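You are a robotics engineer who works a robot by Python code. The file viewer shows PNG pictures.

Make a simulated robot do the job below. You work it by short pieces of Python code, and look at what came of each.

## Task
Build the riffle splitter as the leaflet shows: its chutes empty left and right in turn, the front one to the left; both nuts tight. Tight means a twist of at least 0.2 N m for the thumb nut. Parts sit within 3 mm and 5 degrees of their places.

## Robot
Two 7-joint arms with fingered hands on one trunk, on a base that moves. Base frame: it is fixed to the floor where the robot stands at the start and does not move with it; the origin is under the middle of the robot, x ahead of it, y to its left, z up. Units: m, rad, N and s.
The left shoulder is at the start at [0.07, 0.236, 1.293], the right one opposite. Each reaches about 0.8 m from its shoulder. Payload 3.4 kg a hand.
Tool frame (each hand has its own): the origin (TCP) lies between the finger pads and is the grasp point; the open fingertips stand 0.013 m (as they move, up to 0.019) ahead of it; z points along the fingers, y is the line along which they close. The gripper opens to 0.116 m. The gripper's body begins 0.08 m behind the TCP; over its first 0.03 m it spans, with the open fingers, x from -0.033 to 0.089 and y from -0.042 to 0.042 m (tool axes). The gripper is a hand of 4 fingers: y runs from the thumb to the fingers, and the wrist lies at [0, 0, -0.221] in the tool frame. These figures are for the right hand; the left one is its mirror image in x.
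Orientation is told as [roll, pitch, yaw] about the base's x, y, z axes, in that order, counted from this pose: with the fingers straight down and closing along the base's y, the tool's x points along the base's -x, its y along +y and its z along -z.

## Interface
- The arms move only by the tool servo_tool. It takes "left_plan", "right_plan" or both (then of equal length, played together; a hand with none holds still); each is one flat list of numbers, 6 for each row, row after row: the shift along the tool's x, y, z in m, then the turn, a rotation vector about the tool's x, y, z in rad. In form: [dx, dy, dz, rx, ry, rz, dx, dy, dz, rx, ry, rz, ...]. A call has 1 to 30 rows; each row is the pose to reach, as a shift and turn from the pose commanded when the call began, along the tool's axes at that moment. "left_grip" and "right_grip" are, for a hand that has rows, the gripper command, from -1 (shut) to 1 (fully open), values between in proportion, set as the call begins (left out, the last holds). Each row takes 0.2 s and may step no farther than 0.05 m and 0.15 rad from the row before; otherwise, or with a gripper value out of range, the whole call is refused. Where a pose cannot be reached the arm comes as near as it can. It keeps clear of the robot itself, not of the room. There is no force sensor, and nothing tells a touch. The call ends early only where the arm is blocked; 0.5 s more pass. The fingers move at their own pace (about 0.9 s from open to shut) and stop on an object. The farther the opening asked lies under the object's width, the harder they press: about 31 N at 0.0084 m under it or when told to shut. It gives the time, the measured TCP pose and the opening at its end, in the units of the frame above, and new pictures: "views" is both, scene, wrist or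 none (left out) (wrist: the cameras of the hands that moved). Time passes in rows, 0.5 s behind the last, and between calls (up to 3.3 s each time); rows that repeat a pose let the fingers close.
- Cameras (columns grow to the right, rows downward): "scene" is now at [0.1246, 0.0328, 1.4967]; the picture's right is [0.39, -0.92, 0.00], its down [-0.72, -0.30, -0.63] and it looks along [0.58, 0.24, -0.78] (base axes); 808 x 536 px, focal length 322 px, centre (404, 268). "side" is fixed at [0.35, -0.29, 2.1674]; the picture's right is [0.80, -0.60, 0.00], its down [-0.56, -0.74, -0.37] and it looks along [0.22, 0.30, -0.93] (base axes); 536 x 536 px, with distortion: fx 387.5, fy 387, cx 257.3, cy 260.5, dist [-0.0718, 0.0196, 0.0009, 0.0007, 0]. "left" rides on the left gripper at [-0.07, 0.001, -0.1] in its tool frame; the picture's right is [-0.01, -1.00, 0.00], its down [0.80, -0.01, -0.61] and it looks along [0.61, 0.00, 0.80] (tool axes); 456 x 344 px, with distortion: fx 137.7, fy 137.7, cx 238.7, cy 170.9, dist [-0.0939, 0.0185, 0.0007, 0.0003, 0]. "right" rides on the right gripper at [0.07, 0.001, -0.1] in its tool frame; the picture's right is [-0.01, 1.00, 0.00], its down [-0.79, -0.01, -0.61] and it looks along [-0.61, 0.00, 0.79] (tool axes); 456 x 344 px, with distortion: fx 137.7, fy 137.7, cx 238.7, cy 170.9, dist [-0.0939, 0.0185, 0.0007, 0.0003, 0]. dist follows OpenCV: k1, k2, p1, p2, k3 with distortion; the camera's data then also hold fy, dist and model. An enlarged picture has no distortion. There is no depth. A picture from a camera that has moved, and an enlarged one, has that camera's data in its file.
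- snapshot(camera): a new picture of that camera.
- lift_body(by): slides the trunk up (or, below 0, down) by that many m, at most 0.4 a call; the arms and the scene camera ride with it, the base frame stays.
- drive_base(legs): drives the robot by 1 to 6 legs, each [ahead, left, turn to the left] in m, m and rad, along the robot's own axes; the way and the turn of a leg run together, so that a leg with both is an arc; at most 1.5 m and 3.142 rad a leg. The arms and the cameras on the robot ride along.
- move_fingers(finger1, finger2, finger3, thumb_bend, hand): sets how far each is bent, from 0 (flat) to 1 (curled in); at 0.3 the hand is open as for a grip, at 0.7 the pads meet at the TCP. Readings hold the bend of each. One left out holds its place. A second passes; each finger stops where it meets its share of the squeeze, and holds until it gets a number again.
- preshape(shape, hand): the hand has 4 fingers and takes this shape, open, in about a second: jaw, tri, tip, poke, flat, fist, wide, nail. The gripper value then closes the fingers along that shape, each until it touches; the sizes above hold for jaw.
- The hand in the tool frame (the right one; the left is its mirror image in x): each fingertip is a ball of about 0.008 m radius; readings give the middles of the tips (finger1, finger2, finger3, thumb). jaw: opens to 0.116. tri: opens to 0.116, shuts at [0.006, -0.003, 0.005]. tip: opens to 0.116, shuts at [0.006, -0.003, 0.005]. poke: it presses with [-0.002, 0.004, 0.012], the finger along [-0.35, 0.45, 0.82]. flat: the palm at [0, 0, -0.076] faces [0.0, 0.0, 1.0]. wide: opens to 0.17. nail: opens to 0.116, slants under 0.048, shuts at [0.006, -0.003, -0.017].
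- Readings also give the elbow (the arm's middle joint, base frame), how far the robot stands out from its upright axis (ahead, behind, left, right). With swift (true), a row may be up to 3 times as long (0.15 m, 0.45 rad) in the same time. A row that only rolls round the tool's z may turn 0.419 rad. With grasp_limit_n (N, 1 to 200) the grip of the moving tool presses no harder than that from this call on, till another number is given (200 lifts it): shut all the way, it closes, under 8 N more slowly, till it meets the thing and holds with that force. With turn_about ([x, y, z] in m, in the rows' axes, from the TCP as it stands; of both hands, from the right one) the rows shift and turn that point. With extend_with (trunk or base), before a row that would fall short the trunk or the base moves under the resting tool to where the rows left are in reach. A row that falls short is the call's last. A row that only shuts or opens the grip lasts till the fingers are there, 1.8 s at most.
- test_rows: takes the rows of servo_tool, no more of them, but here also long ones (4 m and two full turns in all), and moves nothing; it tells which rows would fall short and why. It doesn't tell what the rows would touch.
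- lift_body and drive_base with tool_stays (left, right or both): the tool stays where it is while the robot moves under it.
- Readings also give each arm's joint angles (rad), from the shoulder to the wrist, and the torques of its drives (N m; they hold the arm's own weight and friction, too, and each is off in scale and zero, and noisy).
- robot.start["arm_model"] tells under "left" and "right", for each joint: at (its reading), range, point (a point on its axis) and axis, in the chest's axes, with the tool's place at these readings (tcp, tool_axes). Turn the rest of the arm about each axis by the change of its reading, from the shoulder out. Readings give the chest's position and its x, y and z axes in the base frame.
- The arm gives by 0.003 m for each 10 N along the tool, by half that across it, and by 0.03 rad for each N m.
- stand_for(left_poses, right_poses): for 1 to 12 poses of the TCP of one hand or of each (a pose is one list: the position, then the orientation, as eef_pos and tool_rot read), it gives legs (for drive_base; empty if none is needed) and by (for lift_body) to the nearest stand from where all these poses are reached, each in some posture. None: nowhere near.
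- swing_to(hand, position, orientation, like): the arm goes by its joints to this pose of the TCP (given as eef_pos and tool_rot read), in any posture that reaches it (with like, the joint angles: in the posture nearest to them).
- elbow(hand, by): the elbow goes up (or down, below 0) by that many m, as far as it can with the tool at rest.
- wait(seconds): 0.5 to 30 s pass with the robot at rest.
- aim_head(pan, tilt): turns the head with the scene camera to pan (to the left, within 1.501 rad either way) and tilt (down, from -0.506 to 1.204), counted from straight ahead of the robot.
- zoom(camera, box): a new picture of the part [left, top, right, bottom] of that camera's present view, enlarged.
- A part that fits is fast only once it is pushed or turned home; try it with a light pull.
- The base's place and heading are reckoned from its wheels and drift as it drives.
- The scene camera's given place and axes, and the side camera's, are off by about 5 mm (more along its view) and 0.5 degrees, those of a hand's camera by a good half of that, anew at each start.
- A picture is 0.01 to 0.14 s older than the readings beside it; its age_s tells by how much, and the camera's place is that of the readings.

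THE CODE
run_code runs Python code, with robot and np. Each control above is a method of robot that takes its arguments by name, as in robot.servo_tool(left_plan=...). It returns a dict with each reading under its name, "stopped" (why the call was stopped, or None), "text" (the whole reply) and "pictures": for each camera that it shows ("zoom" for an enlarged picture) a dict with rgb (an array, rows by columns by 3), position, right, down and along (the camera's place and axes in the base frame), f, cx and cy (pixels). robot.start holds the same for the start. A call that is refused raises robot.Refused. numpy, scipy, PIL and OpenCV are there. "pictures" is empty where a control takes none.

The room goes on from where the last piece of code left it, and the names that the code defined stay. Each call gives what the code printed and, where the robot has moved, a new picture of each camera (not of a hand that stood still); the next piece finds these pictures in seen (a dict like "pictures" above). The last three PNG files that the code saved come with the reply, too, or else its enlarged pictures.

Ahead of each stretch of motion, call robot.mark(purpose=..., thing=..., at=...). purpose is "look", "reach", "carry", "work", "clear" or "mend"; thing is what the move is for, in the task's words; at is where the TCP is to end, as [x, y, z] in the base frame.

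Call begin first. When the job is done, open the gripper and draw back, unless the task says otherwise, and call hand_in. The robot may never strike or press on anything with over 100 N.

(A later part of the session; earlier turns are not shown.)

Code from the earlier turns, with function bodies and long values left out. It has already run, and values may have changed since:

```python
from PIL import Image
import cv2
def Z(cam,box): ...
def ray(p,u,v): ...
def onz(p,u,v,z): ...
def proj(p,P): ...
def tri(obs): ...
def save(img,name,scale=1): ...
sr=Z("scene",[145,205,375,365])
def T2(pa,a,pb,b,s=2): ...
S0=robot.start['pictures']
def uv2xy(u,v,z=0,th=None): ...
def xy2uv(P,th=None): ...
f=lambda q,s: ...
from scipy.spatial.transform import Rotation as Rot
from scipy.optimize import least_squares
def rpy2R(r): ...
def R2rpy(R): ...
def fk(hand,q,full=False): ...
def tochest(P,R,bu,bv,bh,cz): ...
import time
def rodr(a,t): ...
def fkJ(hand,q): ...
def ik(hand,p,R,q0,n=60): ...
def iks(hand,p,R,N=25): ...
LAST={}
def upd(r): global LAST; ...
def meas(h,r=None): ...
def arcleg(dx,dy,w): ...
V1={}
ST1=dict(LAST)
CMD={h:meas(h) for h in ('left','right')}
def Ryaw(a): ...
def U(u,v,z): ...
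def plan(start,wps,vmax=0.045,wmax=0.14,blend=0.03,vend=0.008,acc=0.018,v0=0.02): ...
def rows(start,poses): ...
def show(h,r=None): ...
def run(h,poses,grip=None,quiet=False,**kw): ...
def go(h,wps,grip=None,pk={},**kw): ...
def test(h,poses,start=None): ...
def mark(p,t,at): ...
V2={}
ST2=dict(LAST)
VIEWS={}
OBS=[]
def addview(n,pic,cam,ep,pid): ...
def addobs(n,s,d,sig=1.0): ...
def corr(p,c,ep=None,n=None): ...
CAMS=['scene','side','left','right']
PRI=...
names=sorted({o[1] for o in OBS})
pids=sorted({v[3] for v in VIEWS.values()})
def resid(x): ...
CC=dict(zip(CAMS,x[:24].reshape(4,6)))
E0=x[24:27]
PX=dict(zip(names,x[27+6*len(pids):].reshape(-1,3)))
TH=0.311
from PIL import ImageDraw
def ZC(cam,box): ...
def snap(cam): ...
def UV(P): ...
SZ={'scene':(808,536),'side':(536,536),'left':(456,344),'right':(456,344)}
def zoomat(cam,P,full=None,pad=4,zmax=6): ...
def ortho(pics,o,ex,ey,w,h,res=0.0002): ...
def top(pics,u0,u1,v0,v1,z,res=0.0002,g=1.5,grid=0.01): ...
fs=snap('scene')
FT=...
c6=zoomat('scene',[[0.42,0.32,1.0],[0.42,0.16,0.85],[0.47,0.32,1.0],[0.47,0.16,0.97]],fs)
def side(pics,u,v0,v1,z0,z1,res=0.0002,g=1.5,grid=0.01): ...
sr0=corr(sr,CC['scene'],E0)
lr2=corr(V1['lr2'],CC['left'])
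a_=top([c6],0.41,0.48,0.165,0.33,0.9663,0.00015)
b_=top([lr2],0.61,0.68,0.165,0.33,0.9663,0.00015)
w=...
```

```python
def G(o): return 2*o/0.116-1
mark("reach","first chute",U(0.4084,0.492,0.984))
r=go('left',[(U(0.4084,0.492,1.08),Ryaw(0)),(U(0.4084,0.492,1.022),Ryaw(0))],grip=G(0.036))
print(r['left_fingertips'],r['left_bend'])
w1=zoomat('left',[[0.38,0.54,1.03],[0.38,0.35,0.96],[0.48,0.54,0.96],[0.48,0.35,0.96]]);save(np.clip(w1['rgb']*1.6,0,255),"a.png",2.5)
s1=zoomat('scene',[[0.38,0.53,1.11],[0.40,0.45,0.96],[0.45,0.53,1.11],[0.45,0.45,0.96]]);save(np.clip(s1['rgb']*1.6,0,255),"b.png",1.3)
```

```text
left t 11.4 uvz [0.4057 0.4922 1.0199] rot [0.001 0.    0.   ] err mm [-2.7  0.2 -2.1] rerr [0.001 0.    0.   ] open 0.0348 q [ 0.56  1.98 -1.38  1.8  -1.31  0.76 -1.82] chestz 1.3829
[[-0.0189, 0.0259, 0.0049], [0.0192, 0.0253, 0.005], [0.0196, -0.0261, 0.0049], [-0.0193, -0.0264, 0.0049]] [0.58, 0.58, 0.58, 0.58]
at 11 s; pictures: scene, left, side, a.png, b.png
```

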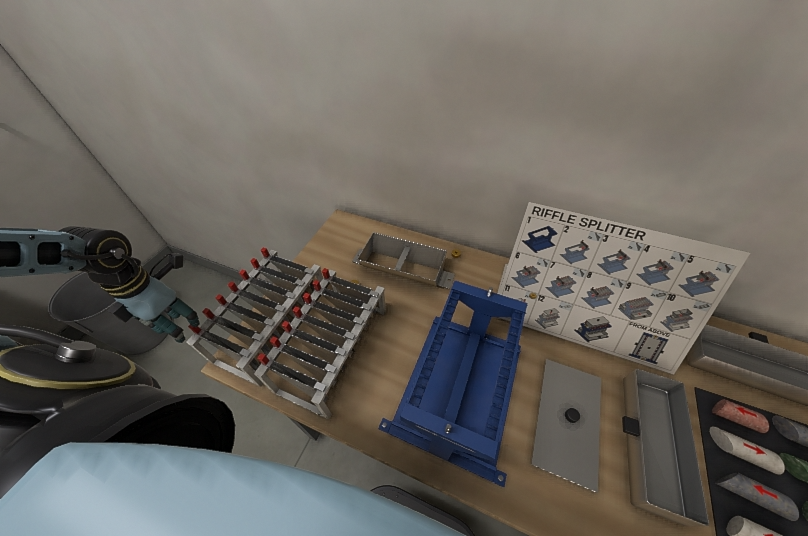

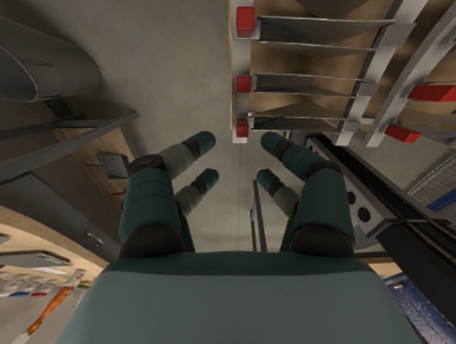

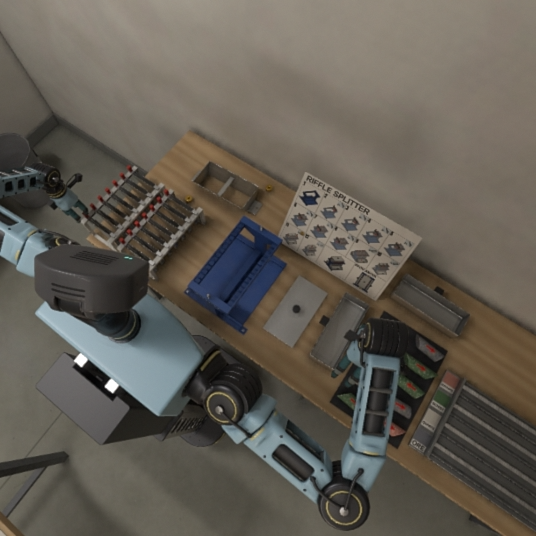

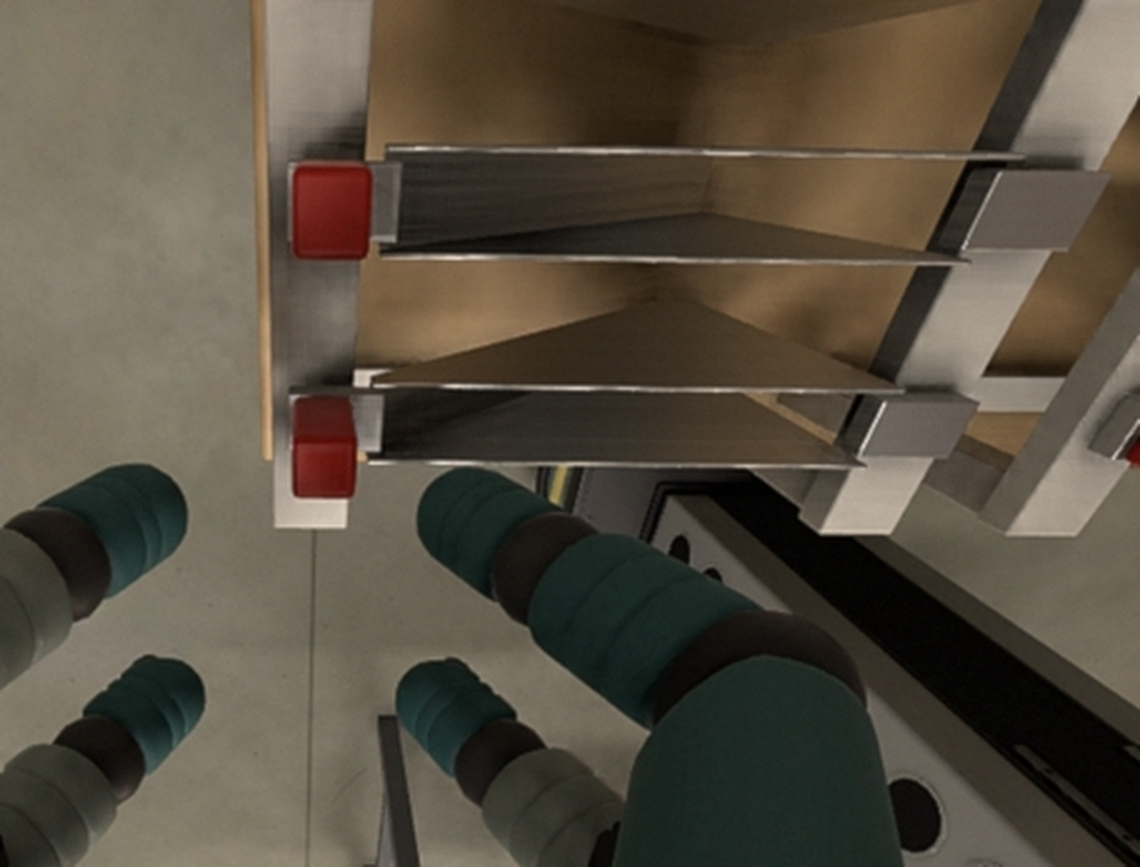

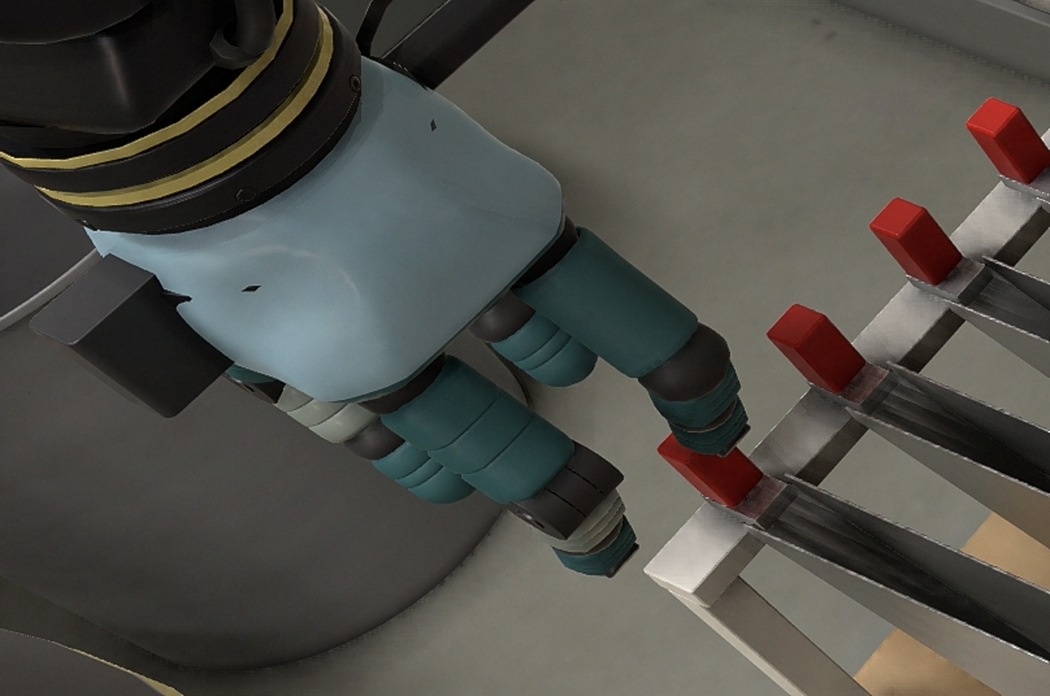

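```python
def raw(pic,cam):
    # undo the correction
    c=CC[cam];R=np.array([pic['right'],pic['down'],pic['along']]).T@Rot.from_rotvec(c[3:]).as_matrix().T
    q=dict(pic);q.update(position=pic['position']-R@c[:3],right=R[:,0],down=R[:,1],along=R[:,2]);return q
def circfit(pic,c,r,angs,rng_=7):
    im=cv2.GaussianBlur(pic['rgb'].astype(np.float32),(0,0),0.7);c=np.array(c,float)
    for it in range(3):
        E=[]
        for a in angs:
            t=np.arange(r-rng_,r+rng_,0.1);xy=(c+t[:,None]*[np.cos(a),np.sin(a)]).astype(np.float32)
            pr=cv2.remap(im,xy[None,:,0],xy[None,:,1],cv2.INTER_LINEAR)[0];g=np.linalg.norm(pr[10:]-pr[:-10],axis=1)
            E.append(xy[np.argmax(g)+5])
        E=np.array(E);s=least_squares(lambda x:np.linalg.norm(E-x[:2],axis=1)-x[2],[*c,r],loss='soft_l1',f_scale=.3);c=s.x[:2];r=s.x[2];rng_=3
    return c,r
p,R=meas('left');tips=np.array(LAST['left_fingertips'])
for tp,c0,a0 in zip(tips,[(135,515),(160,700),(441,703),(470,520)],[-0.5,-0.7,-2.4,-2.6]):
    c,rr=circfit(w1,np.array(c0)/2.5,19,a0+np.linspace(-1.2,1.2,25));Pw=p+R@tp
    print(c,rr,proj(w1,Pw)[0],w1['f']*0.008/((Pw-w1['position'])@w1['along']))
for n,q,z in [('A6',(324,466),0.9921),('A5',(333,213),0.9921),('ear6',(920,428),0.9663),('ear5',(1036,211),0.9663)]:
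    print(n,xy2uv(onz(w1,(q[0]+.5)/2.5-.5,(q[1]+.5)/2.5-.5,z)))
addview('w1',raw(w1,'left'),'left',1,'l2');addobs('w1',2.5,dict(A6=(324,466),A5=(333,213),earA6=(920,428)),0.7)
addview('s1',raw(s1,'scene'),'scene',1,'s3');addobs('s1',1.3,dict(A5=(796,323),A4=(897,216),A3=(991,116)))
addview('c6',raw(c6,'scene'),'scene',1,'s2');addobs('c6',1.7,dict(B6=(315,283),B5=(443,112),earB6=(915,587),earA6=(149,241)))
def BA():
    global names,pids,CC,E0,PX
    names=sorted({o[1] for o in OBS});pids=sorted({v[3] for v in VIEWS.values()})
    X0=np.array([PX[n] if n in PX else tri([(VIEWS[o[0]][0],o[2],o[3]) for o in OBS if o[1]==n])[0] for n in names])
    s=least_squares(resid,np.r_[np.concatenate([CC[c] for c in CAMS]),E0,np.zeros(6*len(pids)),X0.ravel()],loss='soft_l1',x_scale=0.001,max_nfev=20)
    x=s.x;CC=dict(zip(CAMS,x[:24].reshape(4,6)));E0=x[24:27];PX=dict(zip(names,x[27+6*len(pids):].reshape(-1,3)))
    print(CC,E0,'rms',np.sqrt(np.mean(s.fun[:2*len(OBS)]**2)))
BA()
for n in ['FLi','FRi','BLi','BRi','A0','A5','A6','B0','B6','earA6','earB0']: print(n,xy2uv(PX[n]))
```

```text
[ 53.8691 206.0993] 20.84250837344439 [ 57.7201 213.4   ] 19.819311629349958
[ 64.5014 279.3794] 17.0985806190934 [ 69.0051 284.8235] 16.437990107591972
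[176.6157 282.0318] 19.36513938662862 [174.4117 286.5672] 16.3784881024662
[189.9905 207.0954] 23.66147658015254 [187.2372 213.9251] 19.80281254568244
A6 [0.4275 0.4888 0.9921]
A5 [0.4668 0.4885 0.9921]
ear6 [0.4276 0.3598 0.9663]
ear5 [0.4667 0.3601 0.9663]
{'scene': array([-0.0001,  0.0031,  0.0004,  0.0083, -0.0075,  0.0072]), 'side': array([-0.0057, -0.0001, -0.0004,  0.0021,  0.0037,  0.004 ]), 'left': array([ 0.0004,  0.0003,  0.003 , -0.0013,  0.0049, -0.001 ]), 'right': array([ 0.0002,  0.0017,  0.0007,  0.0028, -0.0005, -0.0007])} [-0.002   0.0016 -0.0021] rms 0.6006413057337453
FLi [0.4469 0.0116 1.0263]
FRi [ 0.4471 -0.1425  1.0264]
BLi [0.7005 0.0118 1.0263]
BRi [ 0.7001 -0.1429  1.0263]
A0 [0.6613 0.4893 0.994 ]
A5 [0.4662 0.4883 0.9941]
A6 [0.4275 0.4885 0.994 ]
B0 [0.6615 0.3088 0.9941]
B6 [0.4275 0.3087 0.9941]
earA6 [0.4275 0.3611 0.9685]
earB0 [0.6613 0.1818 0.9685]
at 11 s; pictures: none, as the robot has not moved
```

```python
def gom(h,wps,grip=None,rot=True,**kw):
    """waypoints in measured coordinates: the present sag is added to the command"""
    p,R=meas(h);dp=CMD[h][0]-p;dR=CMD[h][1]@R.T if rot else np.eye(3)
    return go(h,[(w[0]+dp,dR@w[1],*w[2:]) for w in wps],grip,**kw)
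mark("reach","first chute",U(0.4085,0.4885,0.988))
upd(robot.preshape(shape="jaw",hand="left"))
r=gom('left',[(U(0.4085,0.4885,0.988),Ryaw(0),0.012)],grip=G(0.03),pk=dict(v0=0.006,vend=0.005))
print(r['left_fingertips'],r['left_bend'])
w2=zoomat('left',[[0.40,0.53,1.0],[0.40,0.45,1.0],[0.46,0.53,0.96],[0.46,0.45,0.96]]);save(np.clip(w2['rgb']*1.6,0,255),"a.png",2)
s2=zoomat('scene',[[0.38,0.53,1.07],[0.40,0.45,0.96],[0.45,0.53,1.07],[0.45,0.45,0.96]]);save(np.clip(s2['rgb']*1.6,0,255),"b.png",1.3)
```

```text
left t 14.1 uvz [0.4107 0.4886 0.9892] rot [-0.001  0.002 -0.001] err mm [-0.3  0.2 -0.6] rerr [ 0.001  0.003 -0.001] open 0.0291 q [ 0.52  1.89 -1.39  1.74 -1.35  0.71 -1.78] chestz 1.3829
[[-0.0197, 0.0218, 0.0056], [0.0189, 0.0227, 0.0052], [0.0193, -0.0229, 0.0044], [-0.0194, -0.0231, 0.0046]] [0.6, 0.6, 0.6, 0.6]
at 14 s; pictures: scene, left, side, a.png, b.png
```

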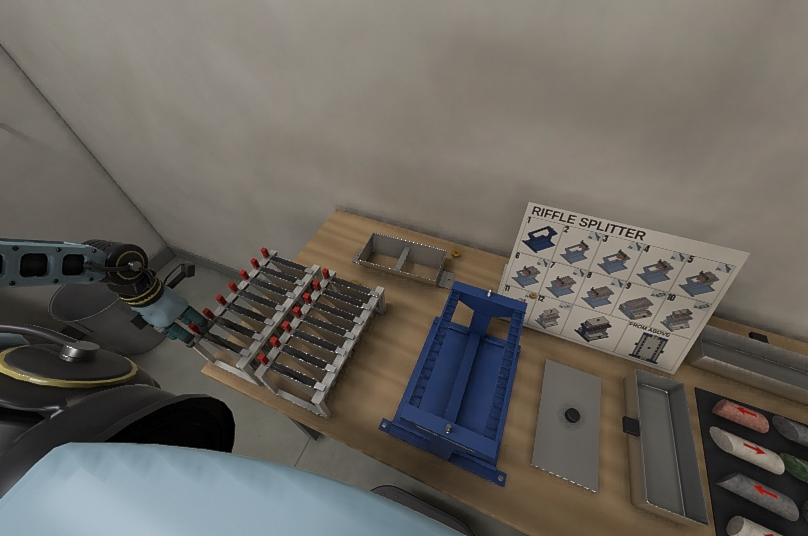

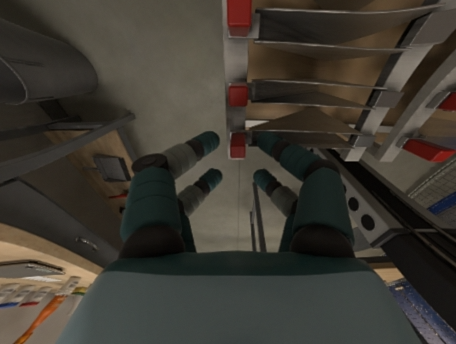

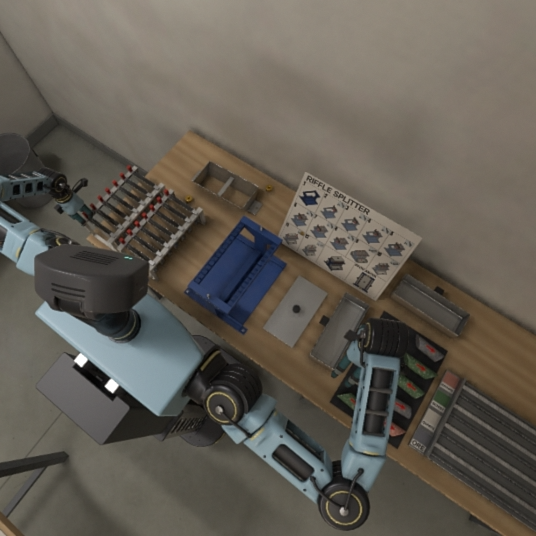

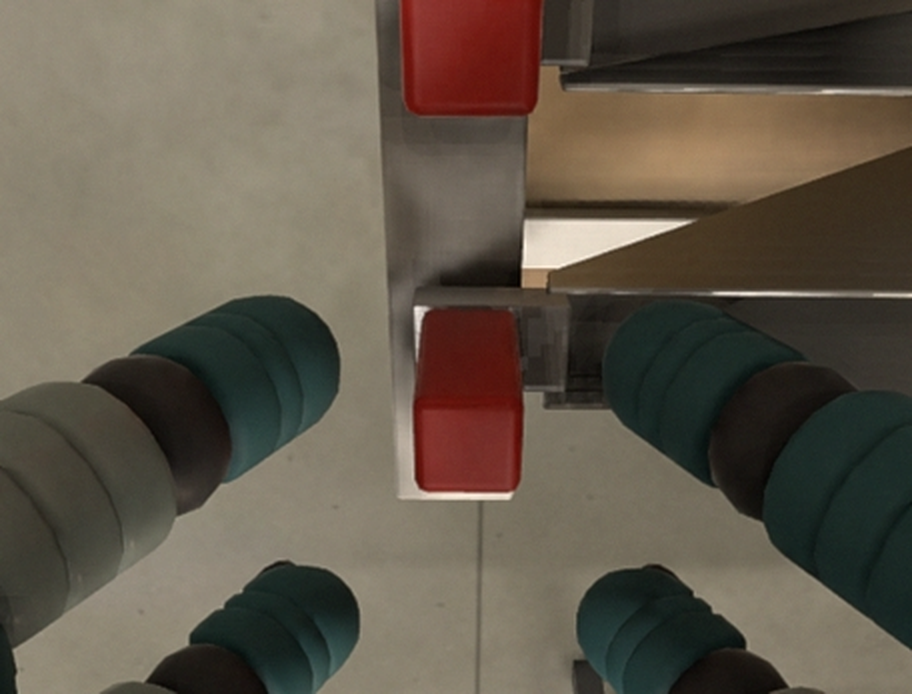

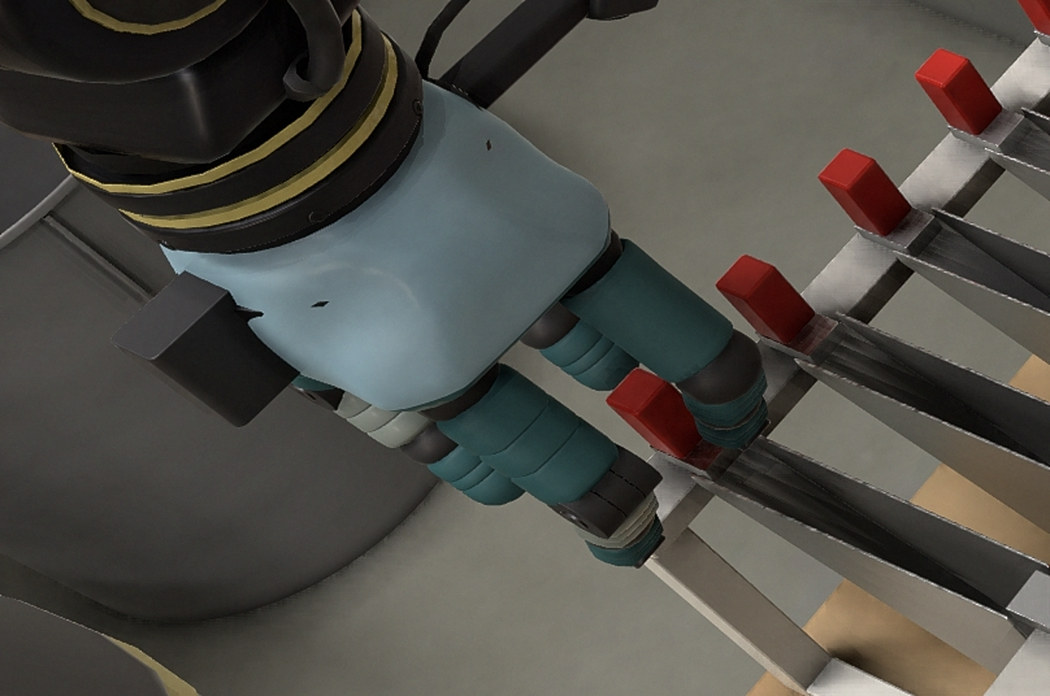

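```python
def camR(p):
    R=np.array([p['right'],p['down'],p['along']],float).T;a,_,b=np.linalg.svd(R);return a@b
MOUNT={}
for h in ('left','right'):
    p,R=meas(h,robot.start);c=S0[h];MOUNT[h]=(R.T@(c['position']-p),R.T@camR(c))
print(MOUNT)
def toolpose(pic,h='left'):
    c=raw(pic,h);R=camR(c)@MOUNT[h][1].T;return c['position']-R@MOUNT[h][0],R
rr=robot.snapshot(camera='left');print(rr.keys());print(rr['text'])
p,R=toolpose(w2);print(xy2uv(p),R2rpy(R)-[0,0,TH],xy2uv(CMD['left'][0]))
from scipy.spatial import ConvexHull
def redness(im):
    im=im.astype(np.float32)+4;return (im[...,0]-0.5*(im[...,1]+im[...,2]))/(im.sum(-1))
TW=(0.012,0.012,0.026)
def boxpts(c,d,rb=0.001):
    out=[]
    for sx in(-1,1):
        for sy in(-1,1):
            for sz in(-1,1):
                s=np.array([sx,sy,sz])
                for k in range(3):
                    e=np.ones(3)*rb*0.7;e[k]=0;out.append(np.array(c)+s*(np.array(d)/2-e))
    return np.array(out)
def draw(pic,segs,s=2,g=1.6,col=(0,255,0)):
    I=Image.fromarray(np.clip(pic['rgb']*g,0,255).astype(np.uint8));I=I.resize((int(I.width*s),int(I.height*s)),Image.LANCZOS);d=ImageDraw.Draw(I)
    for a,b in segs:
        q=(proj(pic,UV([a,b]))+.5)*s-.5;d.line([*q[0],*q[1]],fill=col)
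    return np.array(I)
def boxsegs(c,d):
    c=np.array(c);d=np.array(d)/2;S=[]
    for k in range(3):
        i,j=[m for m in range(3) if m!=k]
        for a in(-1,1):
            for b in(-1,1):
                e=np.zeros(3);e[i]=a;e[j]=b;e1=e.copy();e1[k]=-1;e[k]=1;S.append((c+e*d,c+e1*d))
    return S
segs=boxsegs([0.4275,0.4885,0.994-.013],TW)+boxsegs([0.4662,0.4883,0.994-.013],TW)
for tp,c0,a0 in zip(np.array(LAST['left_fingertips']),[(275,360),(305,620),(632,620),(668,365)],[-0.5,-0.7,-2.4,-2.6]):
    c,rr=circfit(w2,np.array(c0)/2,31 if c0[1]<500 else 26,a0+np.linspace(-1.2,1.2,25));Pw=p+R@tp
    print(c,rr,proj(w2,Pw)[0],w2['f']*0.008/((Pw-w2['position'])@w2['along']),xy2uv(Pw))
save(draw(w2,segs),"a.png")
```

```text
{'left': (array([-0.0708,  0.0013, -0.0998]), array([[-0.0089,  0.7952,  0.6063],
       [-1.    , -0.0067, -0.006 ],
       [-0.0007, -0.6063,  0.7952]])), 'right': (array([ 0.0696,  0.0002, -0.0977]), array([[-0.0072, -0.794 , -0.6078],
       [ 1.    , -0.0065, -0.0034],
       [-0.0012, -0.6078,  0.7941]]))}
dict_keys(['stopped', 'text', 'taken', 'pictures'])
taken
[0.4104 0.488  0.9906] [ 0.0001 -0.0011  0.0012] [0.411  0.4884 0.9898]
[133.4112 183.8617] 36.58333230040285 [141.4659 186.3478] 34.84570847842993 [0.4301 0.5098 0.9851]
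[150.0932 311.096 ] 29.593053785101148 [152.8695 315.7092] 28.862903232329174 [0.3915 0.5106 0.9854]
[317.6309 312.7674] 30.098755659648607 [317.3028 319.8468] 28.839952877345464 [0.3912 0.465  0.9862]
[340.2997 186.7543] 39.55110537459458 [337.1287 191.4242] 34.88329522709978 [0.4299 0.4649 0.9861]
at 14 s; pictures: a.png
```

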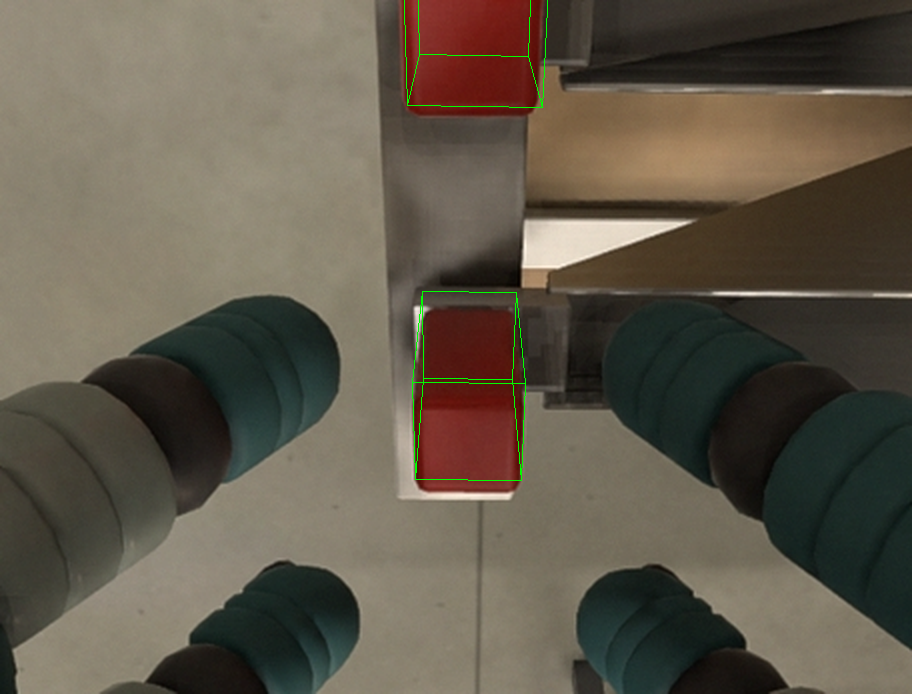

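```python
def hullof(pic,P):
    q=proj(pic,UV(P));return q[ConvexHull(q).vertices]
def hulldist(H,E):
    d=np.roll(H,-1,0)-H;n=np.c_[d[:,1],-d[:,0]];n/=np.linalg.norm(n,axis=1)[:,None]+1e-12
    return (E@n.T-(H*n).sum(1)).max(1)
def redmask(pic):
    im=pic['rgb'].astype(np.float32);return np.clip(im[...,0]-0.5*(im[...,1]+im[...,2])*1.45,-20,200)
def tabedge(pic,P,N=40):
    """outline points of the red blob nearest to the projected box"""
    H=hullof(pic,P);c=H.mean(0);Hh,Ww=pic['rgb'].shape[:2]
    if not(3<c[0]<Ww-3 and 3<c[1]<Hh-3): return None
    im=pic['rgb'].astype(np.float32);rd=redmask(pic);m=((rd>8)&(redness(pic['rgb'])>0.36)).astype(np.uint8)
    n,lab,st,cen=cv2.connectedComponentsWithStats(m);size=np.sqrt(cv2.contourArea(H.astype(np.float32)))
    cand=[i for i in range(1,n) if st[i,4]>0.35*size**2]
    if not cand: return None
    i=min(cand,key=lambda i:np.linalg.norm(cen[i]-c))
    if np.linalg.norm(cen[i]-c)>0.7*size: return None
    cs=cv2.findContours((lab==i).astype(np.uint8),cv2.RETR_EXTERNAL,cv2.CHAIN_APPROX_NONE)[0];C=max(cs,key=len)[:,0].astype(float);E=[]
    Cs=sum(np.roll(C,k,0) for k in range(-2,3))/5
    for j in np.linspace(0,len(C),N,endpoint=False).astype(int):
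        t=Cs[(j+2)%len(C)]-Cs[j-2];nn=np.array([t[1],-t[0]])/(np.linalg.norm(t)+1e-9)
        if nn@(Cs[j]-cen[i])<0: nn=-nn
        s=np.arange(-3,4.01,0.1);xy=(Cs[j]+s[:,None]*nn).astype(np.float32)
        if xy.min()<1 or xy[:,0].max()>Ww-2 or xy[:,1].max()>Hh-2: continue
        pr=cv2.remap(im,xy[None,:,0],xy[None,:,1],cv2.INTER_LINEAR)[0];o=pr[-1]
        if o[1]>o[0]*1.08 or redness(o)>0.3: continue      # a finger in front
        v=pr[:,0]-pr[:,1]*o[0]/max(o[1],1);k=np.where(v<0.5*v[:8].mean())[0]
        if len(k): E.append(xy[k[0]])
    return np.array(E) if len(E)>10 else None
addview('w2',raw(w2,'left'),'left',1,'l3');addview('s2',raw(s2,'scene'),'scene',1,'s4')
for k in ('lr1','lr2','lr3'): addview(k,V1[k],'left',1,'l1')
addview('sr1',V1['sr'],'scene',1,'s1')
full_l=snap('left');addview('w3',raw(zoomat('left',[[0.42,0.52,0.99],[0.42,0.29,0.99],[0.48,0.52,0.99],[0.48,0.29,0.99]],full_l),'left'),'left',1,'l3')
fs=snap('scene')
for i,(ua,va) in enumerate([(0.42,0.48),(0.54,0.48),(0.42,0.30),(0.54,0.30)]):
    addview('t%d'%i,raw(zoomat('scene',[[ua,va,0.96],[ua,va+.02,1.0],[ua+.13,va,0.96],[ua+.13,va+.02,1.0]],fs),'scene'),'scene',1,'s4')
TABS=['A%d'%i for i in range(7)]+['B%d'%i for i in range(7)]
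def cview(n): p,cam,ep,pid=VIEWS[n];return corr(p,CC[cam],E0 if ep==0 else None)
EOBS=[]
for n in ['zr','sr','sr1','c6','s1','s2','lr1','lr2','lr3','w1','w2','w3','t0','t1','t2','t3']:
    pv=cview(n);got=[]
    for t in TABS:
        E=tabedge(pv,boxpts(xy2uv(PX[t])-[0,0,.0128],(0.011,0.0115,0.0255)),24)
        if E is not None: EOBS.append((n,t,E));got.append(t)
    print(n,got)
```

```text
zr ['A0', 'A1', 'A2', 'A3', 'A5', 'A6', 'B0', 'B1', 'B2', 'B3', 'B4', 'B5', 'B6']
sr ['A0', 'A1', 'A2', 'A3', 'A4', 'A5', 'A6', 'B0', 'B1', 'B2', 'B3', 'B4', 'B5', 'B6']
sr1 ['A0', 'A1', 'A2', 'A3', 'A4', 'A5', 'A6', 'B0', 'B1', 'B2', 'B3', 'B4', 'B5', 'B6']
c6 ['B5', 'B6']
s1 ['A3', 'A4', 'A5', 'A6']
s2 ['A3', 'A4', 'A5', 'A6']
lr1 ['A0', 'A1']
lr2 ['B0', 'B1', 'B2']
lr3 ['B2', 'B3']
w1 ['A5', 'A6']
w2 ['A6']
w3 ['A4', 'A5', 'A6', 'B6']
t0 ['A2', 'A3', 'A4', 'A5', 'A6', 'B5']
t1 ['A0', 'A1', 'A2', 'A3', 'A4', 'B2', 'B3']
t2 ['A4', 'B2', 'B3', 'B4', 'B5', 'B6']
t3 ['A0', 'A1', 'B0', 'B1', 'B2', 'B3', 'B4']
at 14 s; pictures: 074_zoom.png, 075_zoom.png, 076_zoom.png
```

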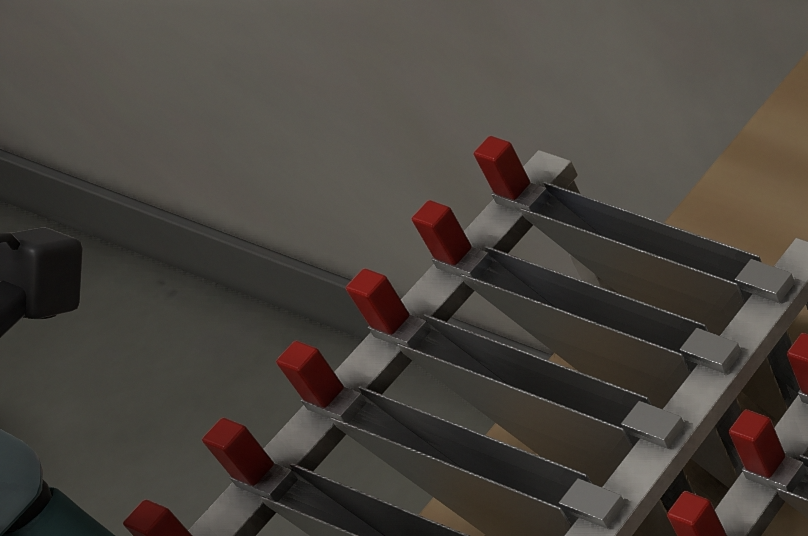

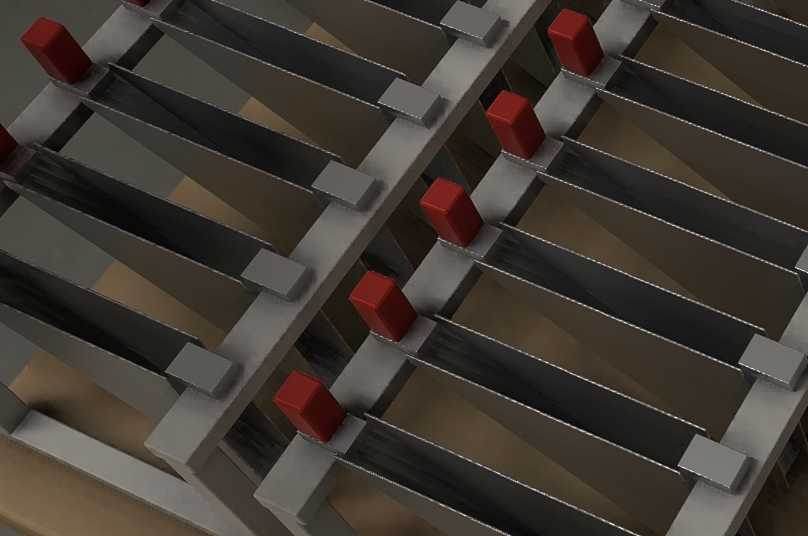

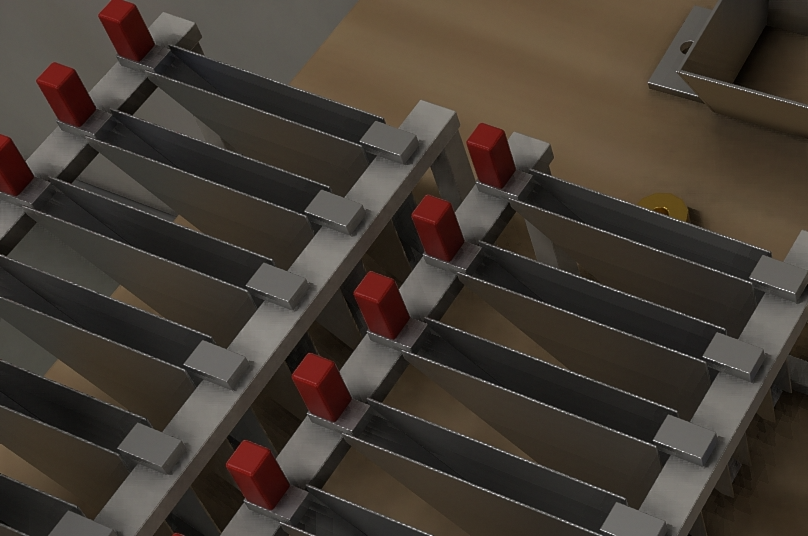

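```python
def normals(H,E):
    d=np.roll(H,-1,0)-H;L=np.linalg.norm(d,axis=1);n=np.c_[d[:,1],-d[:,0]]/(L[:,None]+1e-12)
    return n[(E@n.T-(H*n).sum(1)).argmax(1)]
TD=np.array([0.011,0.0115,0.0255])
p3,R3=meas('left');TIP3=np.array([[-0.019,0.0227,0.005],[0.019,0.0227,0.005],[0.019,-0.0227,0.005],[-0.019,-0.0227,0.005]])
TOBS=[]
for tp,c0,a0 in zip(TIP3,[(275,360),(305,620),(632,620),(668,365)],[-0.5,-0.7,-2.4,-2.6]):
    c,rr=circfit(w2,np.array(c0)/2,35 if c0[1]<500 else 29,a0+np.linspace(-1.0,1.0,25));TOBS.append((tp,c,rr))
def BA2(nit=3,tipw=2.0):
    global names,pids,CC,E0,PX,TD,NN
    names=sorted({o[1] for o in OBS});pids=sorted({v[3] for v in VIEWS.values()});npid=len(pids)
    x=np.r_[np.concatenate([CC[c] for c in CAMS]),E0,np.zeros(6*npid),np.array([PX[n] for n in names]).ravel(),TD]
    Rz=rodr([0,0,1],TH);ob={n:[o for o in OBS if o[0]==n and o[1] not in TABS] for n in VIEWS}
    oi={n:([names.index(o[1]) for o in oo],np.array([o[2:4] for o in oo]),np.array([[o[4]] for o in oo])) for n,oo in ob.items() if oo}
    def unpack(x):
        C=x[:24].reshape(4,6);e0=x[24:27];Nn=x[27:27+6*npid].reshape(-1,6);X=x[27+6*npid:-3].reshape(-1,3)
        Q={n:corr(p,C[CAMS.index(cam)],e0 if ep==0 else None,Nn[pids.index(pid)]) for n,(p,cam,ep,pid) in VIEWS.items()}
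        return C,e0,Nn,X,Q,(boxpts([0,0,-x[-1]/2],x[-3:]))@Rz.T
    for it in range(nit):
        C,e0,Nn,X,Q,B=unpack(x);NR=[]
        for n,t,E in EOBS:
            q=proj(Q[n],X[names.index(t)]+B);NR.append(normals(q[ConvexHull(q).vertices],E))
        def res(x):
            C,e0,Nn,X,Q,B=unpack(x);out=[]
            for n,(ii,uv_,sg) in oi.items(): out.append(((proj(Q[n],X[ii])-uv_)/sg).ravel())
            for (n,t,E),nr in zip(EOBS,NR):
                q=proj(Q[n],X[names.index(t)]+B);out.append(((E*nr).sum(1)-(nr@q.T).max(1))/1.2)
            out+=[(C/np.array([PRI[c] for c in CAMS])).ravel(),e0/[.005,.005,.01],(Nn/np.array([.0006]*3+[.0015]*3)).ravel()]
            cm=corr(dict(position=np.array([-0.0703,0.001,-0.0998]),right=MOUNT['left'][1][:,0],down=MOUNT['left'][1][:,1],along=MOUNT['left'][1][:,2],f=w2['f'],cx=w2['cx'],cy=w2['cy']),C[2])
            for tp,c,rr in TOBS: out.append((proj(cm,tp)[0]-c)/np.array([2*tipw,tipw]))
            Gp=lambda n:X[names.index(n)]
            for grp in (['FL','FR','BL','BR','FLi','FRi','BLi','BRi'],TABS,['earA0','earA6','earB0','earB6'],['nut1','nut2'],['lFL','lFR','lBL','lBR'],['hFL','hFR','hBL','hBR']):
                zz=np.array([Gp(n)[2] for n in grp]);out.append((zz-zz.mean())/0.0002)
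            return np.concatenate(out)
        s=least_squares(res,x,loss='soft_l1',x_scale=0.001,max_nfev=4);x=s.x
    C,e0,Nn,X,Q,B=unpack(x);CC=dict(zip(CAMS,C));E0=e0;PX=dict(zip(names,X));TD=x[-3:];NN=dict(zip(pids,Nn))
    print(CC,E0,TD,'cost',s.cost,len(s.fun));print({k:(v*1000).round(1) for k,v in NN.items()})
t0=time.time();BA2();print(time.time()-t0)
for n in ['FLi','FRi','BLi','BRi']+TABS+['earA6','earB0']: print(n,xy2uv(PX[n]))
q=corr(VIEWS['w2'][0],CC['left'],None,NN['l3'])
print('tips',[xy2uv(np.r_[toolpose(corr(VIEWS['w2'][0],CC['left']))[0]+toolpose(corr(VIEWS['w2'][0],CC['left']))[1]@t]) for t in TIP3])
```

```text
{'scene': array([-0.003 ,  0.0045, -0.004 ,  0.0084, -0.005 ,  0.0127]), 'side': array([-0.008 ,  0.0036, -0.0017,  0.0022,  0.0029,  0.011 ]), 'left': array([ 0.0002,  0.0011,  0.0024, -0.0038, -0.0007,  0.0018]), 'right': array([ 0.0008,  0.    , -0.0036,  0.0048, -0.0024,  0.0042])} [-0.0017  0.0019 -0.0044] [0.0109 0.0114 0.0261] cost 550.0214851398894 2337
{'l1': array([-0.5, -0.7, -0.3, -0.8,  0.2,  0.4]), 'l2': array([-1.1,  0.2,  0.5,  0.1,  0.5, -0.5]), 'l3': array([-0.5,  0.1,  0.5,  0.2, -0.1, -0.8]), 'r1': array([-0. ,  0.1,  0. , -0.1,  0.3, -0.4]), 's0': array([ 0. ,  0. , -0.1,  0. ,  0.9,  1.8]), 's1': array([-0.1, -0. , -0.2, -0.4, -0.1,  0.5]), 's2': array([ 0.1,  0.1, -0.1, -0.2,  0.1,  0.2]), 's3': array([-0. , -0.1,  0. , -0.2,  0.2,  0.2]), 's4': array([ 0.2,  0.1,  0.4, -0.6, -0.3,  1.1]), 'side': array([-0. ,  0. , -0. ,  0.1, -0.3,  0.1])}
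23.74861240386963
FLi [0.4424 0.0127 1.0287]
FRi [ 0.4416 -0.1414  1.0287]
BLi [0.6956 0.0113 1.0287]
BRi [ 0.6942 -0.1432  1.0287]
A0 [0.6586 0.4887 0.9978]
A1 [0.6196 0.4889 0.9978]
A2 [0.5806 0.489  0.9978]
A3 [0.5417 0.4892 0.9978]
A4 [0.5029 0.4894 0.9977]
A5 [0.4642 0.4895 0.9977]
A6 [0.4252 0.4896 0.9977]
B0 [0.6579 0.309  0.9977]
B1 [0.6189 0.3093 0.9976]
B2 [0.5797 0.3091 0.9979]
B3 [0.5408 0.3093 0.9979]
B4 [0.502  0.3096 0.9978]
B5 [0.4631 0.3097 0.9978]
B6 [0.4243 0.3099 0.9977]
earA6 [0.4251 0.3629 0.9706]
earB0 [0.6578 0.1822 0.9705]
tips [array([0.4294, 0.5107, 0.9857]), array([0.3914, 0.5106, 0.9856]), array([0.3915, 0.4652, 0.9856]), array([0.4295, 0.4653, 0.9857])]
at 14 s; pictures: none, as the robot has not moved
```

```python
def drawc(pic,Ps,r=0.008,s=1.5,g=1.7,base=None):
    I=Image.fromarray(np.clip(pic['rgb']*g,0,255).astype(np.uint8)) if base is None else Image.fromarray(base)
    if base is None: I=I.resize((int(I.width*s),int(I.height*s)),Image.LANCZOS)
    d=ImageDraw.Draw(I)
    for P in Ps:
        q=(proj(pic,ballrim(pic,P,r))+.5)*s-.5;d.line([tuple(x) for x in q]+[tuple(q[0])],fill=(255,255,0))
    return np.array(I)
def ballrim(pic,P,r,n=48):
    d=P-pic['position'];D=np.linalg.norm(d);d/=D;a=np.cross(d,[0.3,0.5,0.1]);a/=np.linalg.norm(a);b=np.cross(d,a);t=np.linspace(0,2*np.pi,n,endpoint=False)
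    return P-d*r*r/D+r*np.sqrt(1-r*r/D/D)*(np.cos(t)[:,None]*a+np.sin(t)[:,None]*b)
pt,Rt=toolpose(corr(VIEWS['w2'][0],CC['left']))
s2c=cview('s2');w2c=cview('w2')
tp=[pt+Rt@t for t in TIP3]
A_=drawc(s2c,tp,s=2.5)[600:1200,800:1600]
B_=drawc(w2c,tp,s=2)[200:694,100:900]
p2,R2=meas('left',ST2)
C_=drawc(corr(V2['sl'],CC['scene']),[p2+R2@np.array(t) for t in ST2['left_fingertips']],s=1.4)[200:660,200:1000]
save(np.vstack([A_,B_,C_]),"a.png")
```

```text
at 14 s; pictures: a.png
```

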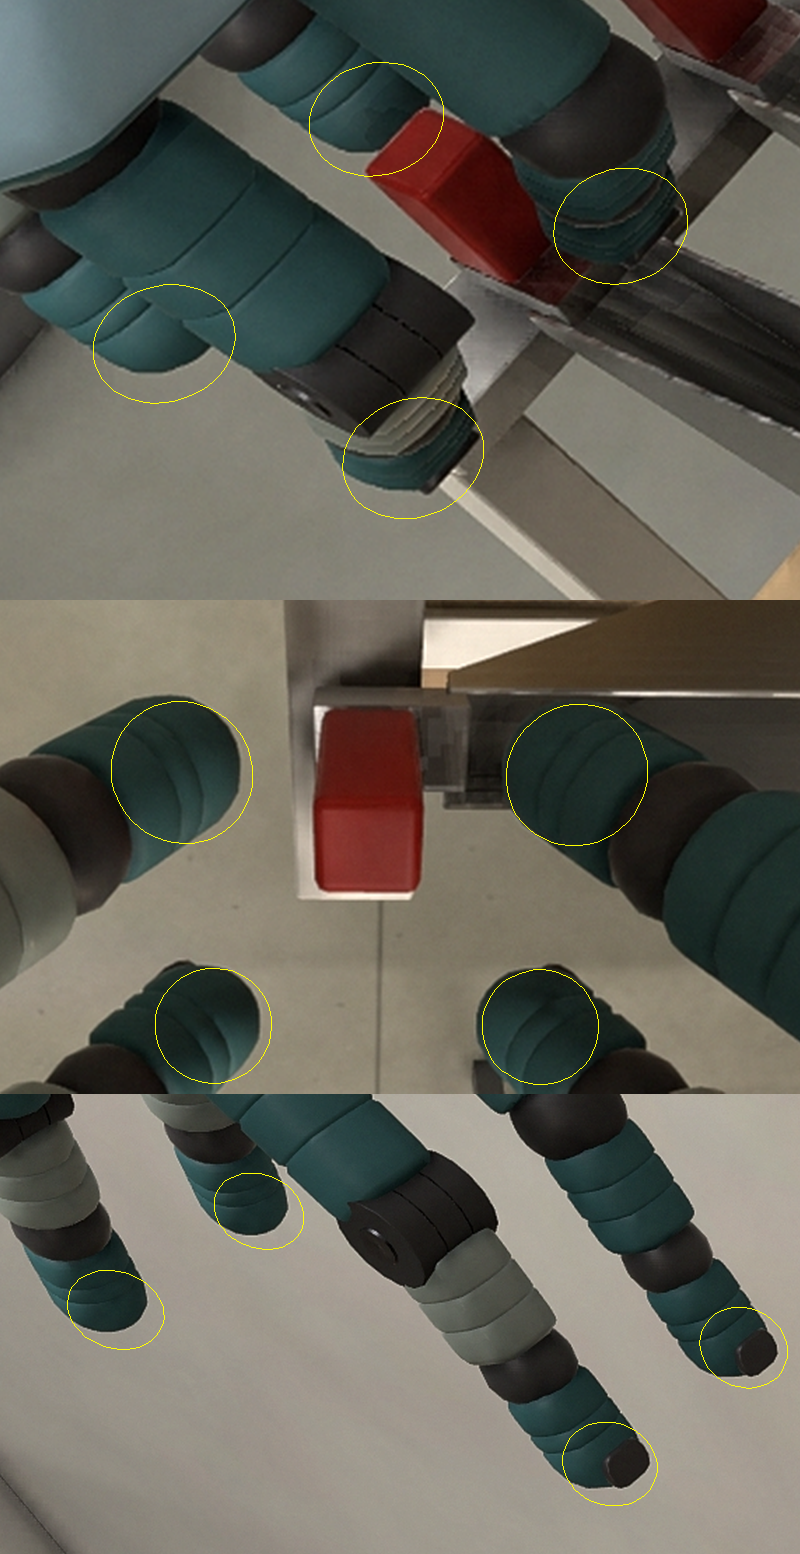

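```python
def tealness(im):
    im=im.astype(np.float32)+3;return (im[...,1]+im[...,2]-2*im[...,0])/im.sum(-1)
def tipedges(pic,c,r,a0,a1,n=14):
    im=cv2.GaussianBlur(pic['rgb'].astype(np.float32),(0,0),0.5);E=[]
    for a in np.radians(np.linspace(a0,a1,n)):
        t=np.arange(r*0.5,r*1.6,0.1);xy=(np.array(c)+t[:,None]*[np.cos(a),np.sin(a)]).astype(np.float32)
        pr=cv2.remap(im,xy[None,:,0],xy[None,:,1],cv2.INTER_LINEAR)[0][:,0];g=pr[14:]-pr[:-14]
        if g.max()>12: E.append(xy[np.argmax(g)+7])
    return np.array(E)
addview('sl2',V2['sl'],'scene',1,'s2')
FOBS=[] # view, hand pose key, tip, edge points
for i,c,a0,a1 in [(0,(317,215),10,150),(1,(218,283),10,150),(2,(571,395),80,170),(3,(664,317),80,170)]:
    FOBS.append(('sl2','open',np.array([[-.019,.066,.005],[.019,.066,.005],[.019,-.066,.005],[-.019,-.066,.005]][i]),tipedges(V2['sl'],c,29,a0,a1)))
for i,c,a0,a1 in [(1,(378,365),50,150),(0,(466,277),100,150),(2,(477,413),80,150)]:
    FOBS.append(('s2','l3',TIP3[i],tipedges(s2,c,25,a0,a1,8)))
for i,c,r_,a0,a1 in [(0,(136,182),34,-100,40),(1,(151,311),28,-60,40),(2,(317,311),28,140,240),(3,(336,184),34,150,200)]:
    FOBS.append(('w2','l3',TIP3[i],tipedges(w2,c,r_,a0,a1)))
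print([len(f[3]) for f in FOBS]);FOBS=[f for f in FOBS if len(f[3])>2]
MOUNT['left']=(np.array([-0.0703,0.001,-0.0998]),MOUNT['left'][1])
RB=0.008
def BA3(nit=3):
    global names,pids,CC,E0,PX,TD,NN,RB
    names=sorted({o[1] for o in OBS});pids=sorted({v[3] for v in VIEWS.values()}|{'open'});npid=len(pids)
    x=np.r_[np.concatenate([CC[c] for c in CAMS]),E0,np.zeros(6*npid),np.array([PX[n] for n in names]).ravel(),RB,TD]
    Rz=rodr([0,0,1],TH);ob={n:[o for o in OBS if o[0]==n and o[1] not in TABS] for n in VIEWS}
    oi={n:([names.index(o[1]) for o in oo],np.array([o[2:4] for o in oo]),np.array([[o[4]] for o in oo])) for n,oo in ob.items() if oo}
    def unpack(x):
        C=x[:24].reshape(4,6);e0=x[24:27];Nn=x[27:27+6*npid].reshape(-1,6);X=x[27+6*npid:-4].reshape(-1,3)
        Q={n:corr(p,C[CAMS.index(cam)],e0 if ep==0 else None,Nn[pids.index(pid)]) for n,(p,cam,ep,pid) in VIEWS.items()}
        return C,e0,Nn,X,Q,(boxpts([0,0,-x[-1]/2],x[-3:]))@Rz.T
    for it in range(nit):
        C,e0,Nn,X,Q,B=unpack(x);NR=[]
        for n,t,E in EOBS:
            q=proj(Q[n],X[names.index(t)]+B);NR.append(normals(q[ConvexHull(q).vertices],E))
        def res(x):
            C,e0,Nn,X,Q,B=unpack(x);out=[]
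            for n,(ii,uv_,sg) in oi.items(): out.append(((proj(Q[n],X[ii])-uv_)/sg).ravel())
            for (n,t,E),nr in zip(EOBS,NR):
                q=proj(Q[n],X[names.index(t)]+B);out.append(((E*nr).sum(1)-(nr@q.T).max(1))/1.5)
            out+=[(C/np.array([PRI[c] for c in CAMS])).ravel(),e0/[.005,.005,.01],(Nn/np.array([.0006]*3+[.0015]*3)).ravel(),[(x[-4]-0.008)/0.0005]]
            c=corr(VIEWS['w2'][0],np.zeros(6),None,Nn[pids.index('l3')]);Rr=camR(c)@MOUNT['left'][1].T
            HP={'l3':(c['position']-Rr@MOUNT['left'][0],Rr),'open':(p2+Nn[pids.index('open')][:3],R2)}
            for n,hk,tp,E in FOBS:
                q=Q[n];D=np.c_[(E[:,0]-q['cx'])/q['f'],(E[:,1]-q['cy'])/q['f'],np.ones(len(E))]@np.array([q['right'],q['down'],q['along']]);D/=np.linalg.norm(D,axis=1)[:,None]
                out.append((np.linalg.norm(np.cross(D,HP[hk][0]+HP[hk][1]@tp-q['position']),axis=1)-x[-4])/0.0007)
            Gp=lambda n:X[names.index(n)]
            for grp in (['FL','FR','BL','BR','FLi','FRi','BLi','BRi'],TABS,['earA0','earA6','earB0','earB6'],['nut1','nut2'],['lFL','lFR','lBL','lBR'],['hFL','hFR','hBL','hBR']):
                zz=np.array([Gp(n)[2] for n in grp]);out.append((zz-zz.mean())/0.0002)
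            return np.concatenate(out)
        s=least_squares(res,x,loss='soft_l1',x_scale=0.001,max_nfev=4);x=s.x
    C,e0,Nn,X,Q,B=unpack(x);CC=dict(zip(CAMS,C));E0=e0;PX=dict(zip(names,X));TD=x[-3:];RB=x[-4];NN=dict(zip(pids,Nn))
    print(CC,E0,TD,RB,'cost',s.cost,len(s.fun));print({k:(v*1000).round(1).tolist() for k,v in NN.items()})
BA3()
for n in ['FLi','FRi','BLi','BRi','A0','A6','B0','B6','earA6','earB0']: print(n,xy2uv(PX[n]))
c=corr(VIEWS['w2'][0],CC['left'],None,NN['l3']);pt,Rt=toolpose(c);tp=[pt+Rt@t for t in TIP3];print([xy2uv(t) for t in tp])
A_=drawc(corr(VIEWS['s2'][0],CC['scene'],None,NN['s4']),tp,RB,s=2.5)[600:1200,800:1600]
B_=drawc(c,tp,RB,s=2,base=draw(c,boxsegs(xy2uv(PX['A6'])-[0,0,.013],TD)))[200:694,100:900]
save(np.vstack([A_,B_]),"a.png")
```

```text
[14, 14, 14, 14, 8, 8, 8, 14, 14, 14, 9]
{'scene': array([-0.003 ,  0.0045, -0.004 ,  0.0084, -0.005 ,  0.0127]), 'side': array([-0.008 ,  0.0036, -0.0017,  0.0022,  0.0029,  0.011 ]), 'left': array([ 0.0002,  0.0011,  0.0024, -0.0038, -0.0007,  0.0018]), 'right': array([ 0.0008,  0.    , -0.0036,  0.0048, -0.0024,  0.0042])} [-0.0017  0.0019 -0.0044] [0.0109 0.0114 0.0261] 0.008 cost 1071.799317721444 2467
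{'l1': [0.0, 0.0, 0.0, 0.0, 0.0, 0.0], 'l2': [0.0, 0.0, 0.0, 0.0, 0.0, 0.0], 'l3': [0.0, 0.0, 0.0, 0.0, 0.0, 0.0], 'open': [0.0, 0.0, 0.0, 0.0, 0.0, 0.0], 'r1': [0.0, 0.0, 0.0, 0.0, 0.0, 0.0], 's0': [0.0, 0.0, 0.0, 0.0, 0.0, 0.0], 's1': [0.0, 0.0, 0.0, 0.0, 0.0, 0.0], 's2': [0.0, 0.0, 0.0, 0.0, 0.0, 0.0], 's3': [0.0, 0.0, 0.0, 0.0, 0.0, 0.0], 's4': [0.0, 0.0, 0.0, 0.0, 0.0, 0.0], 'side': [0.0, 0.0, 0.0, 0.0, 0.0, 0.0]}
FLi [0.4424 0.0127 1.0287]
FRi [ 0.4416 -0.1414  1.0287]
BLi [0.6956 0.0113 1.0287]
BRi [ 0.6942 -0.1432  1.0287]
A0 [0.6586 0.4887 0.9978]
A6 [0.4252 0.4896 0.9977]
B0 [0.6579 0.309  0.9977]
B6 [0.4243 0.3099 0.9977]
earA6 [0.4251 0.3629 0.9706]
earB0 [0.6578 0.1822 0.9705]
[array([0.4299, 0.511 , 0.9856]), array([0.3919, 0.5109, 0.9856]), array([0.392 , 0.4655, 0.9856]), array([0.43  , 0.4656, 0.9856])]
at 14 s; pictures: a.png
```

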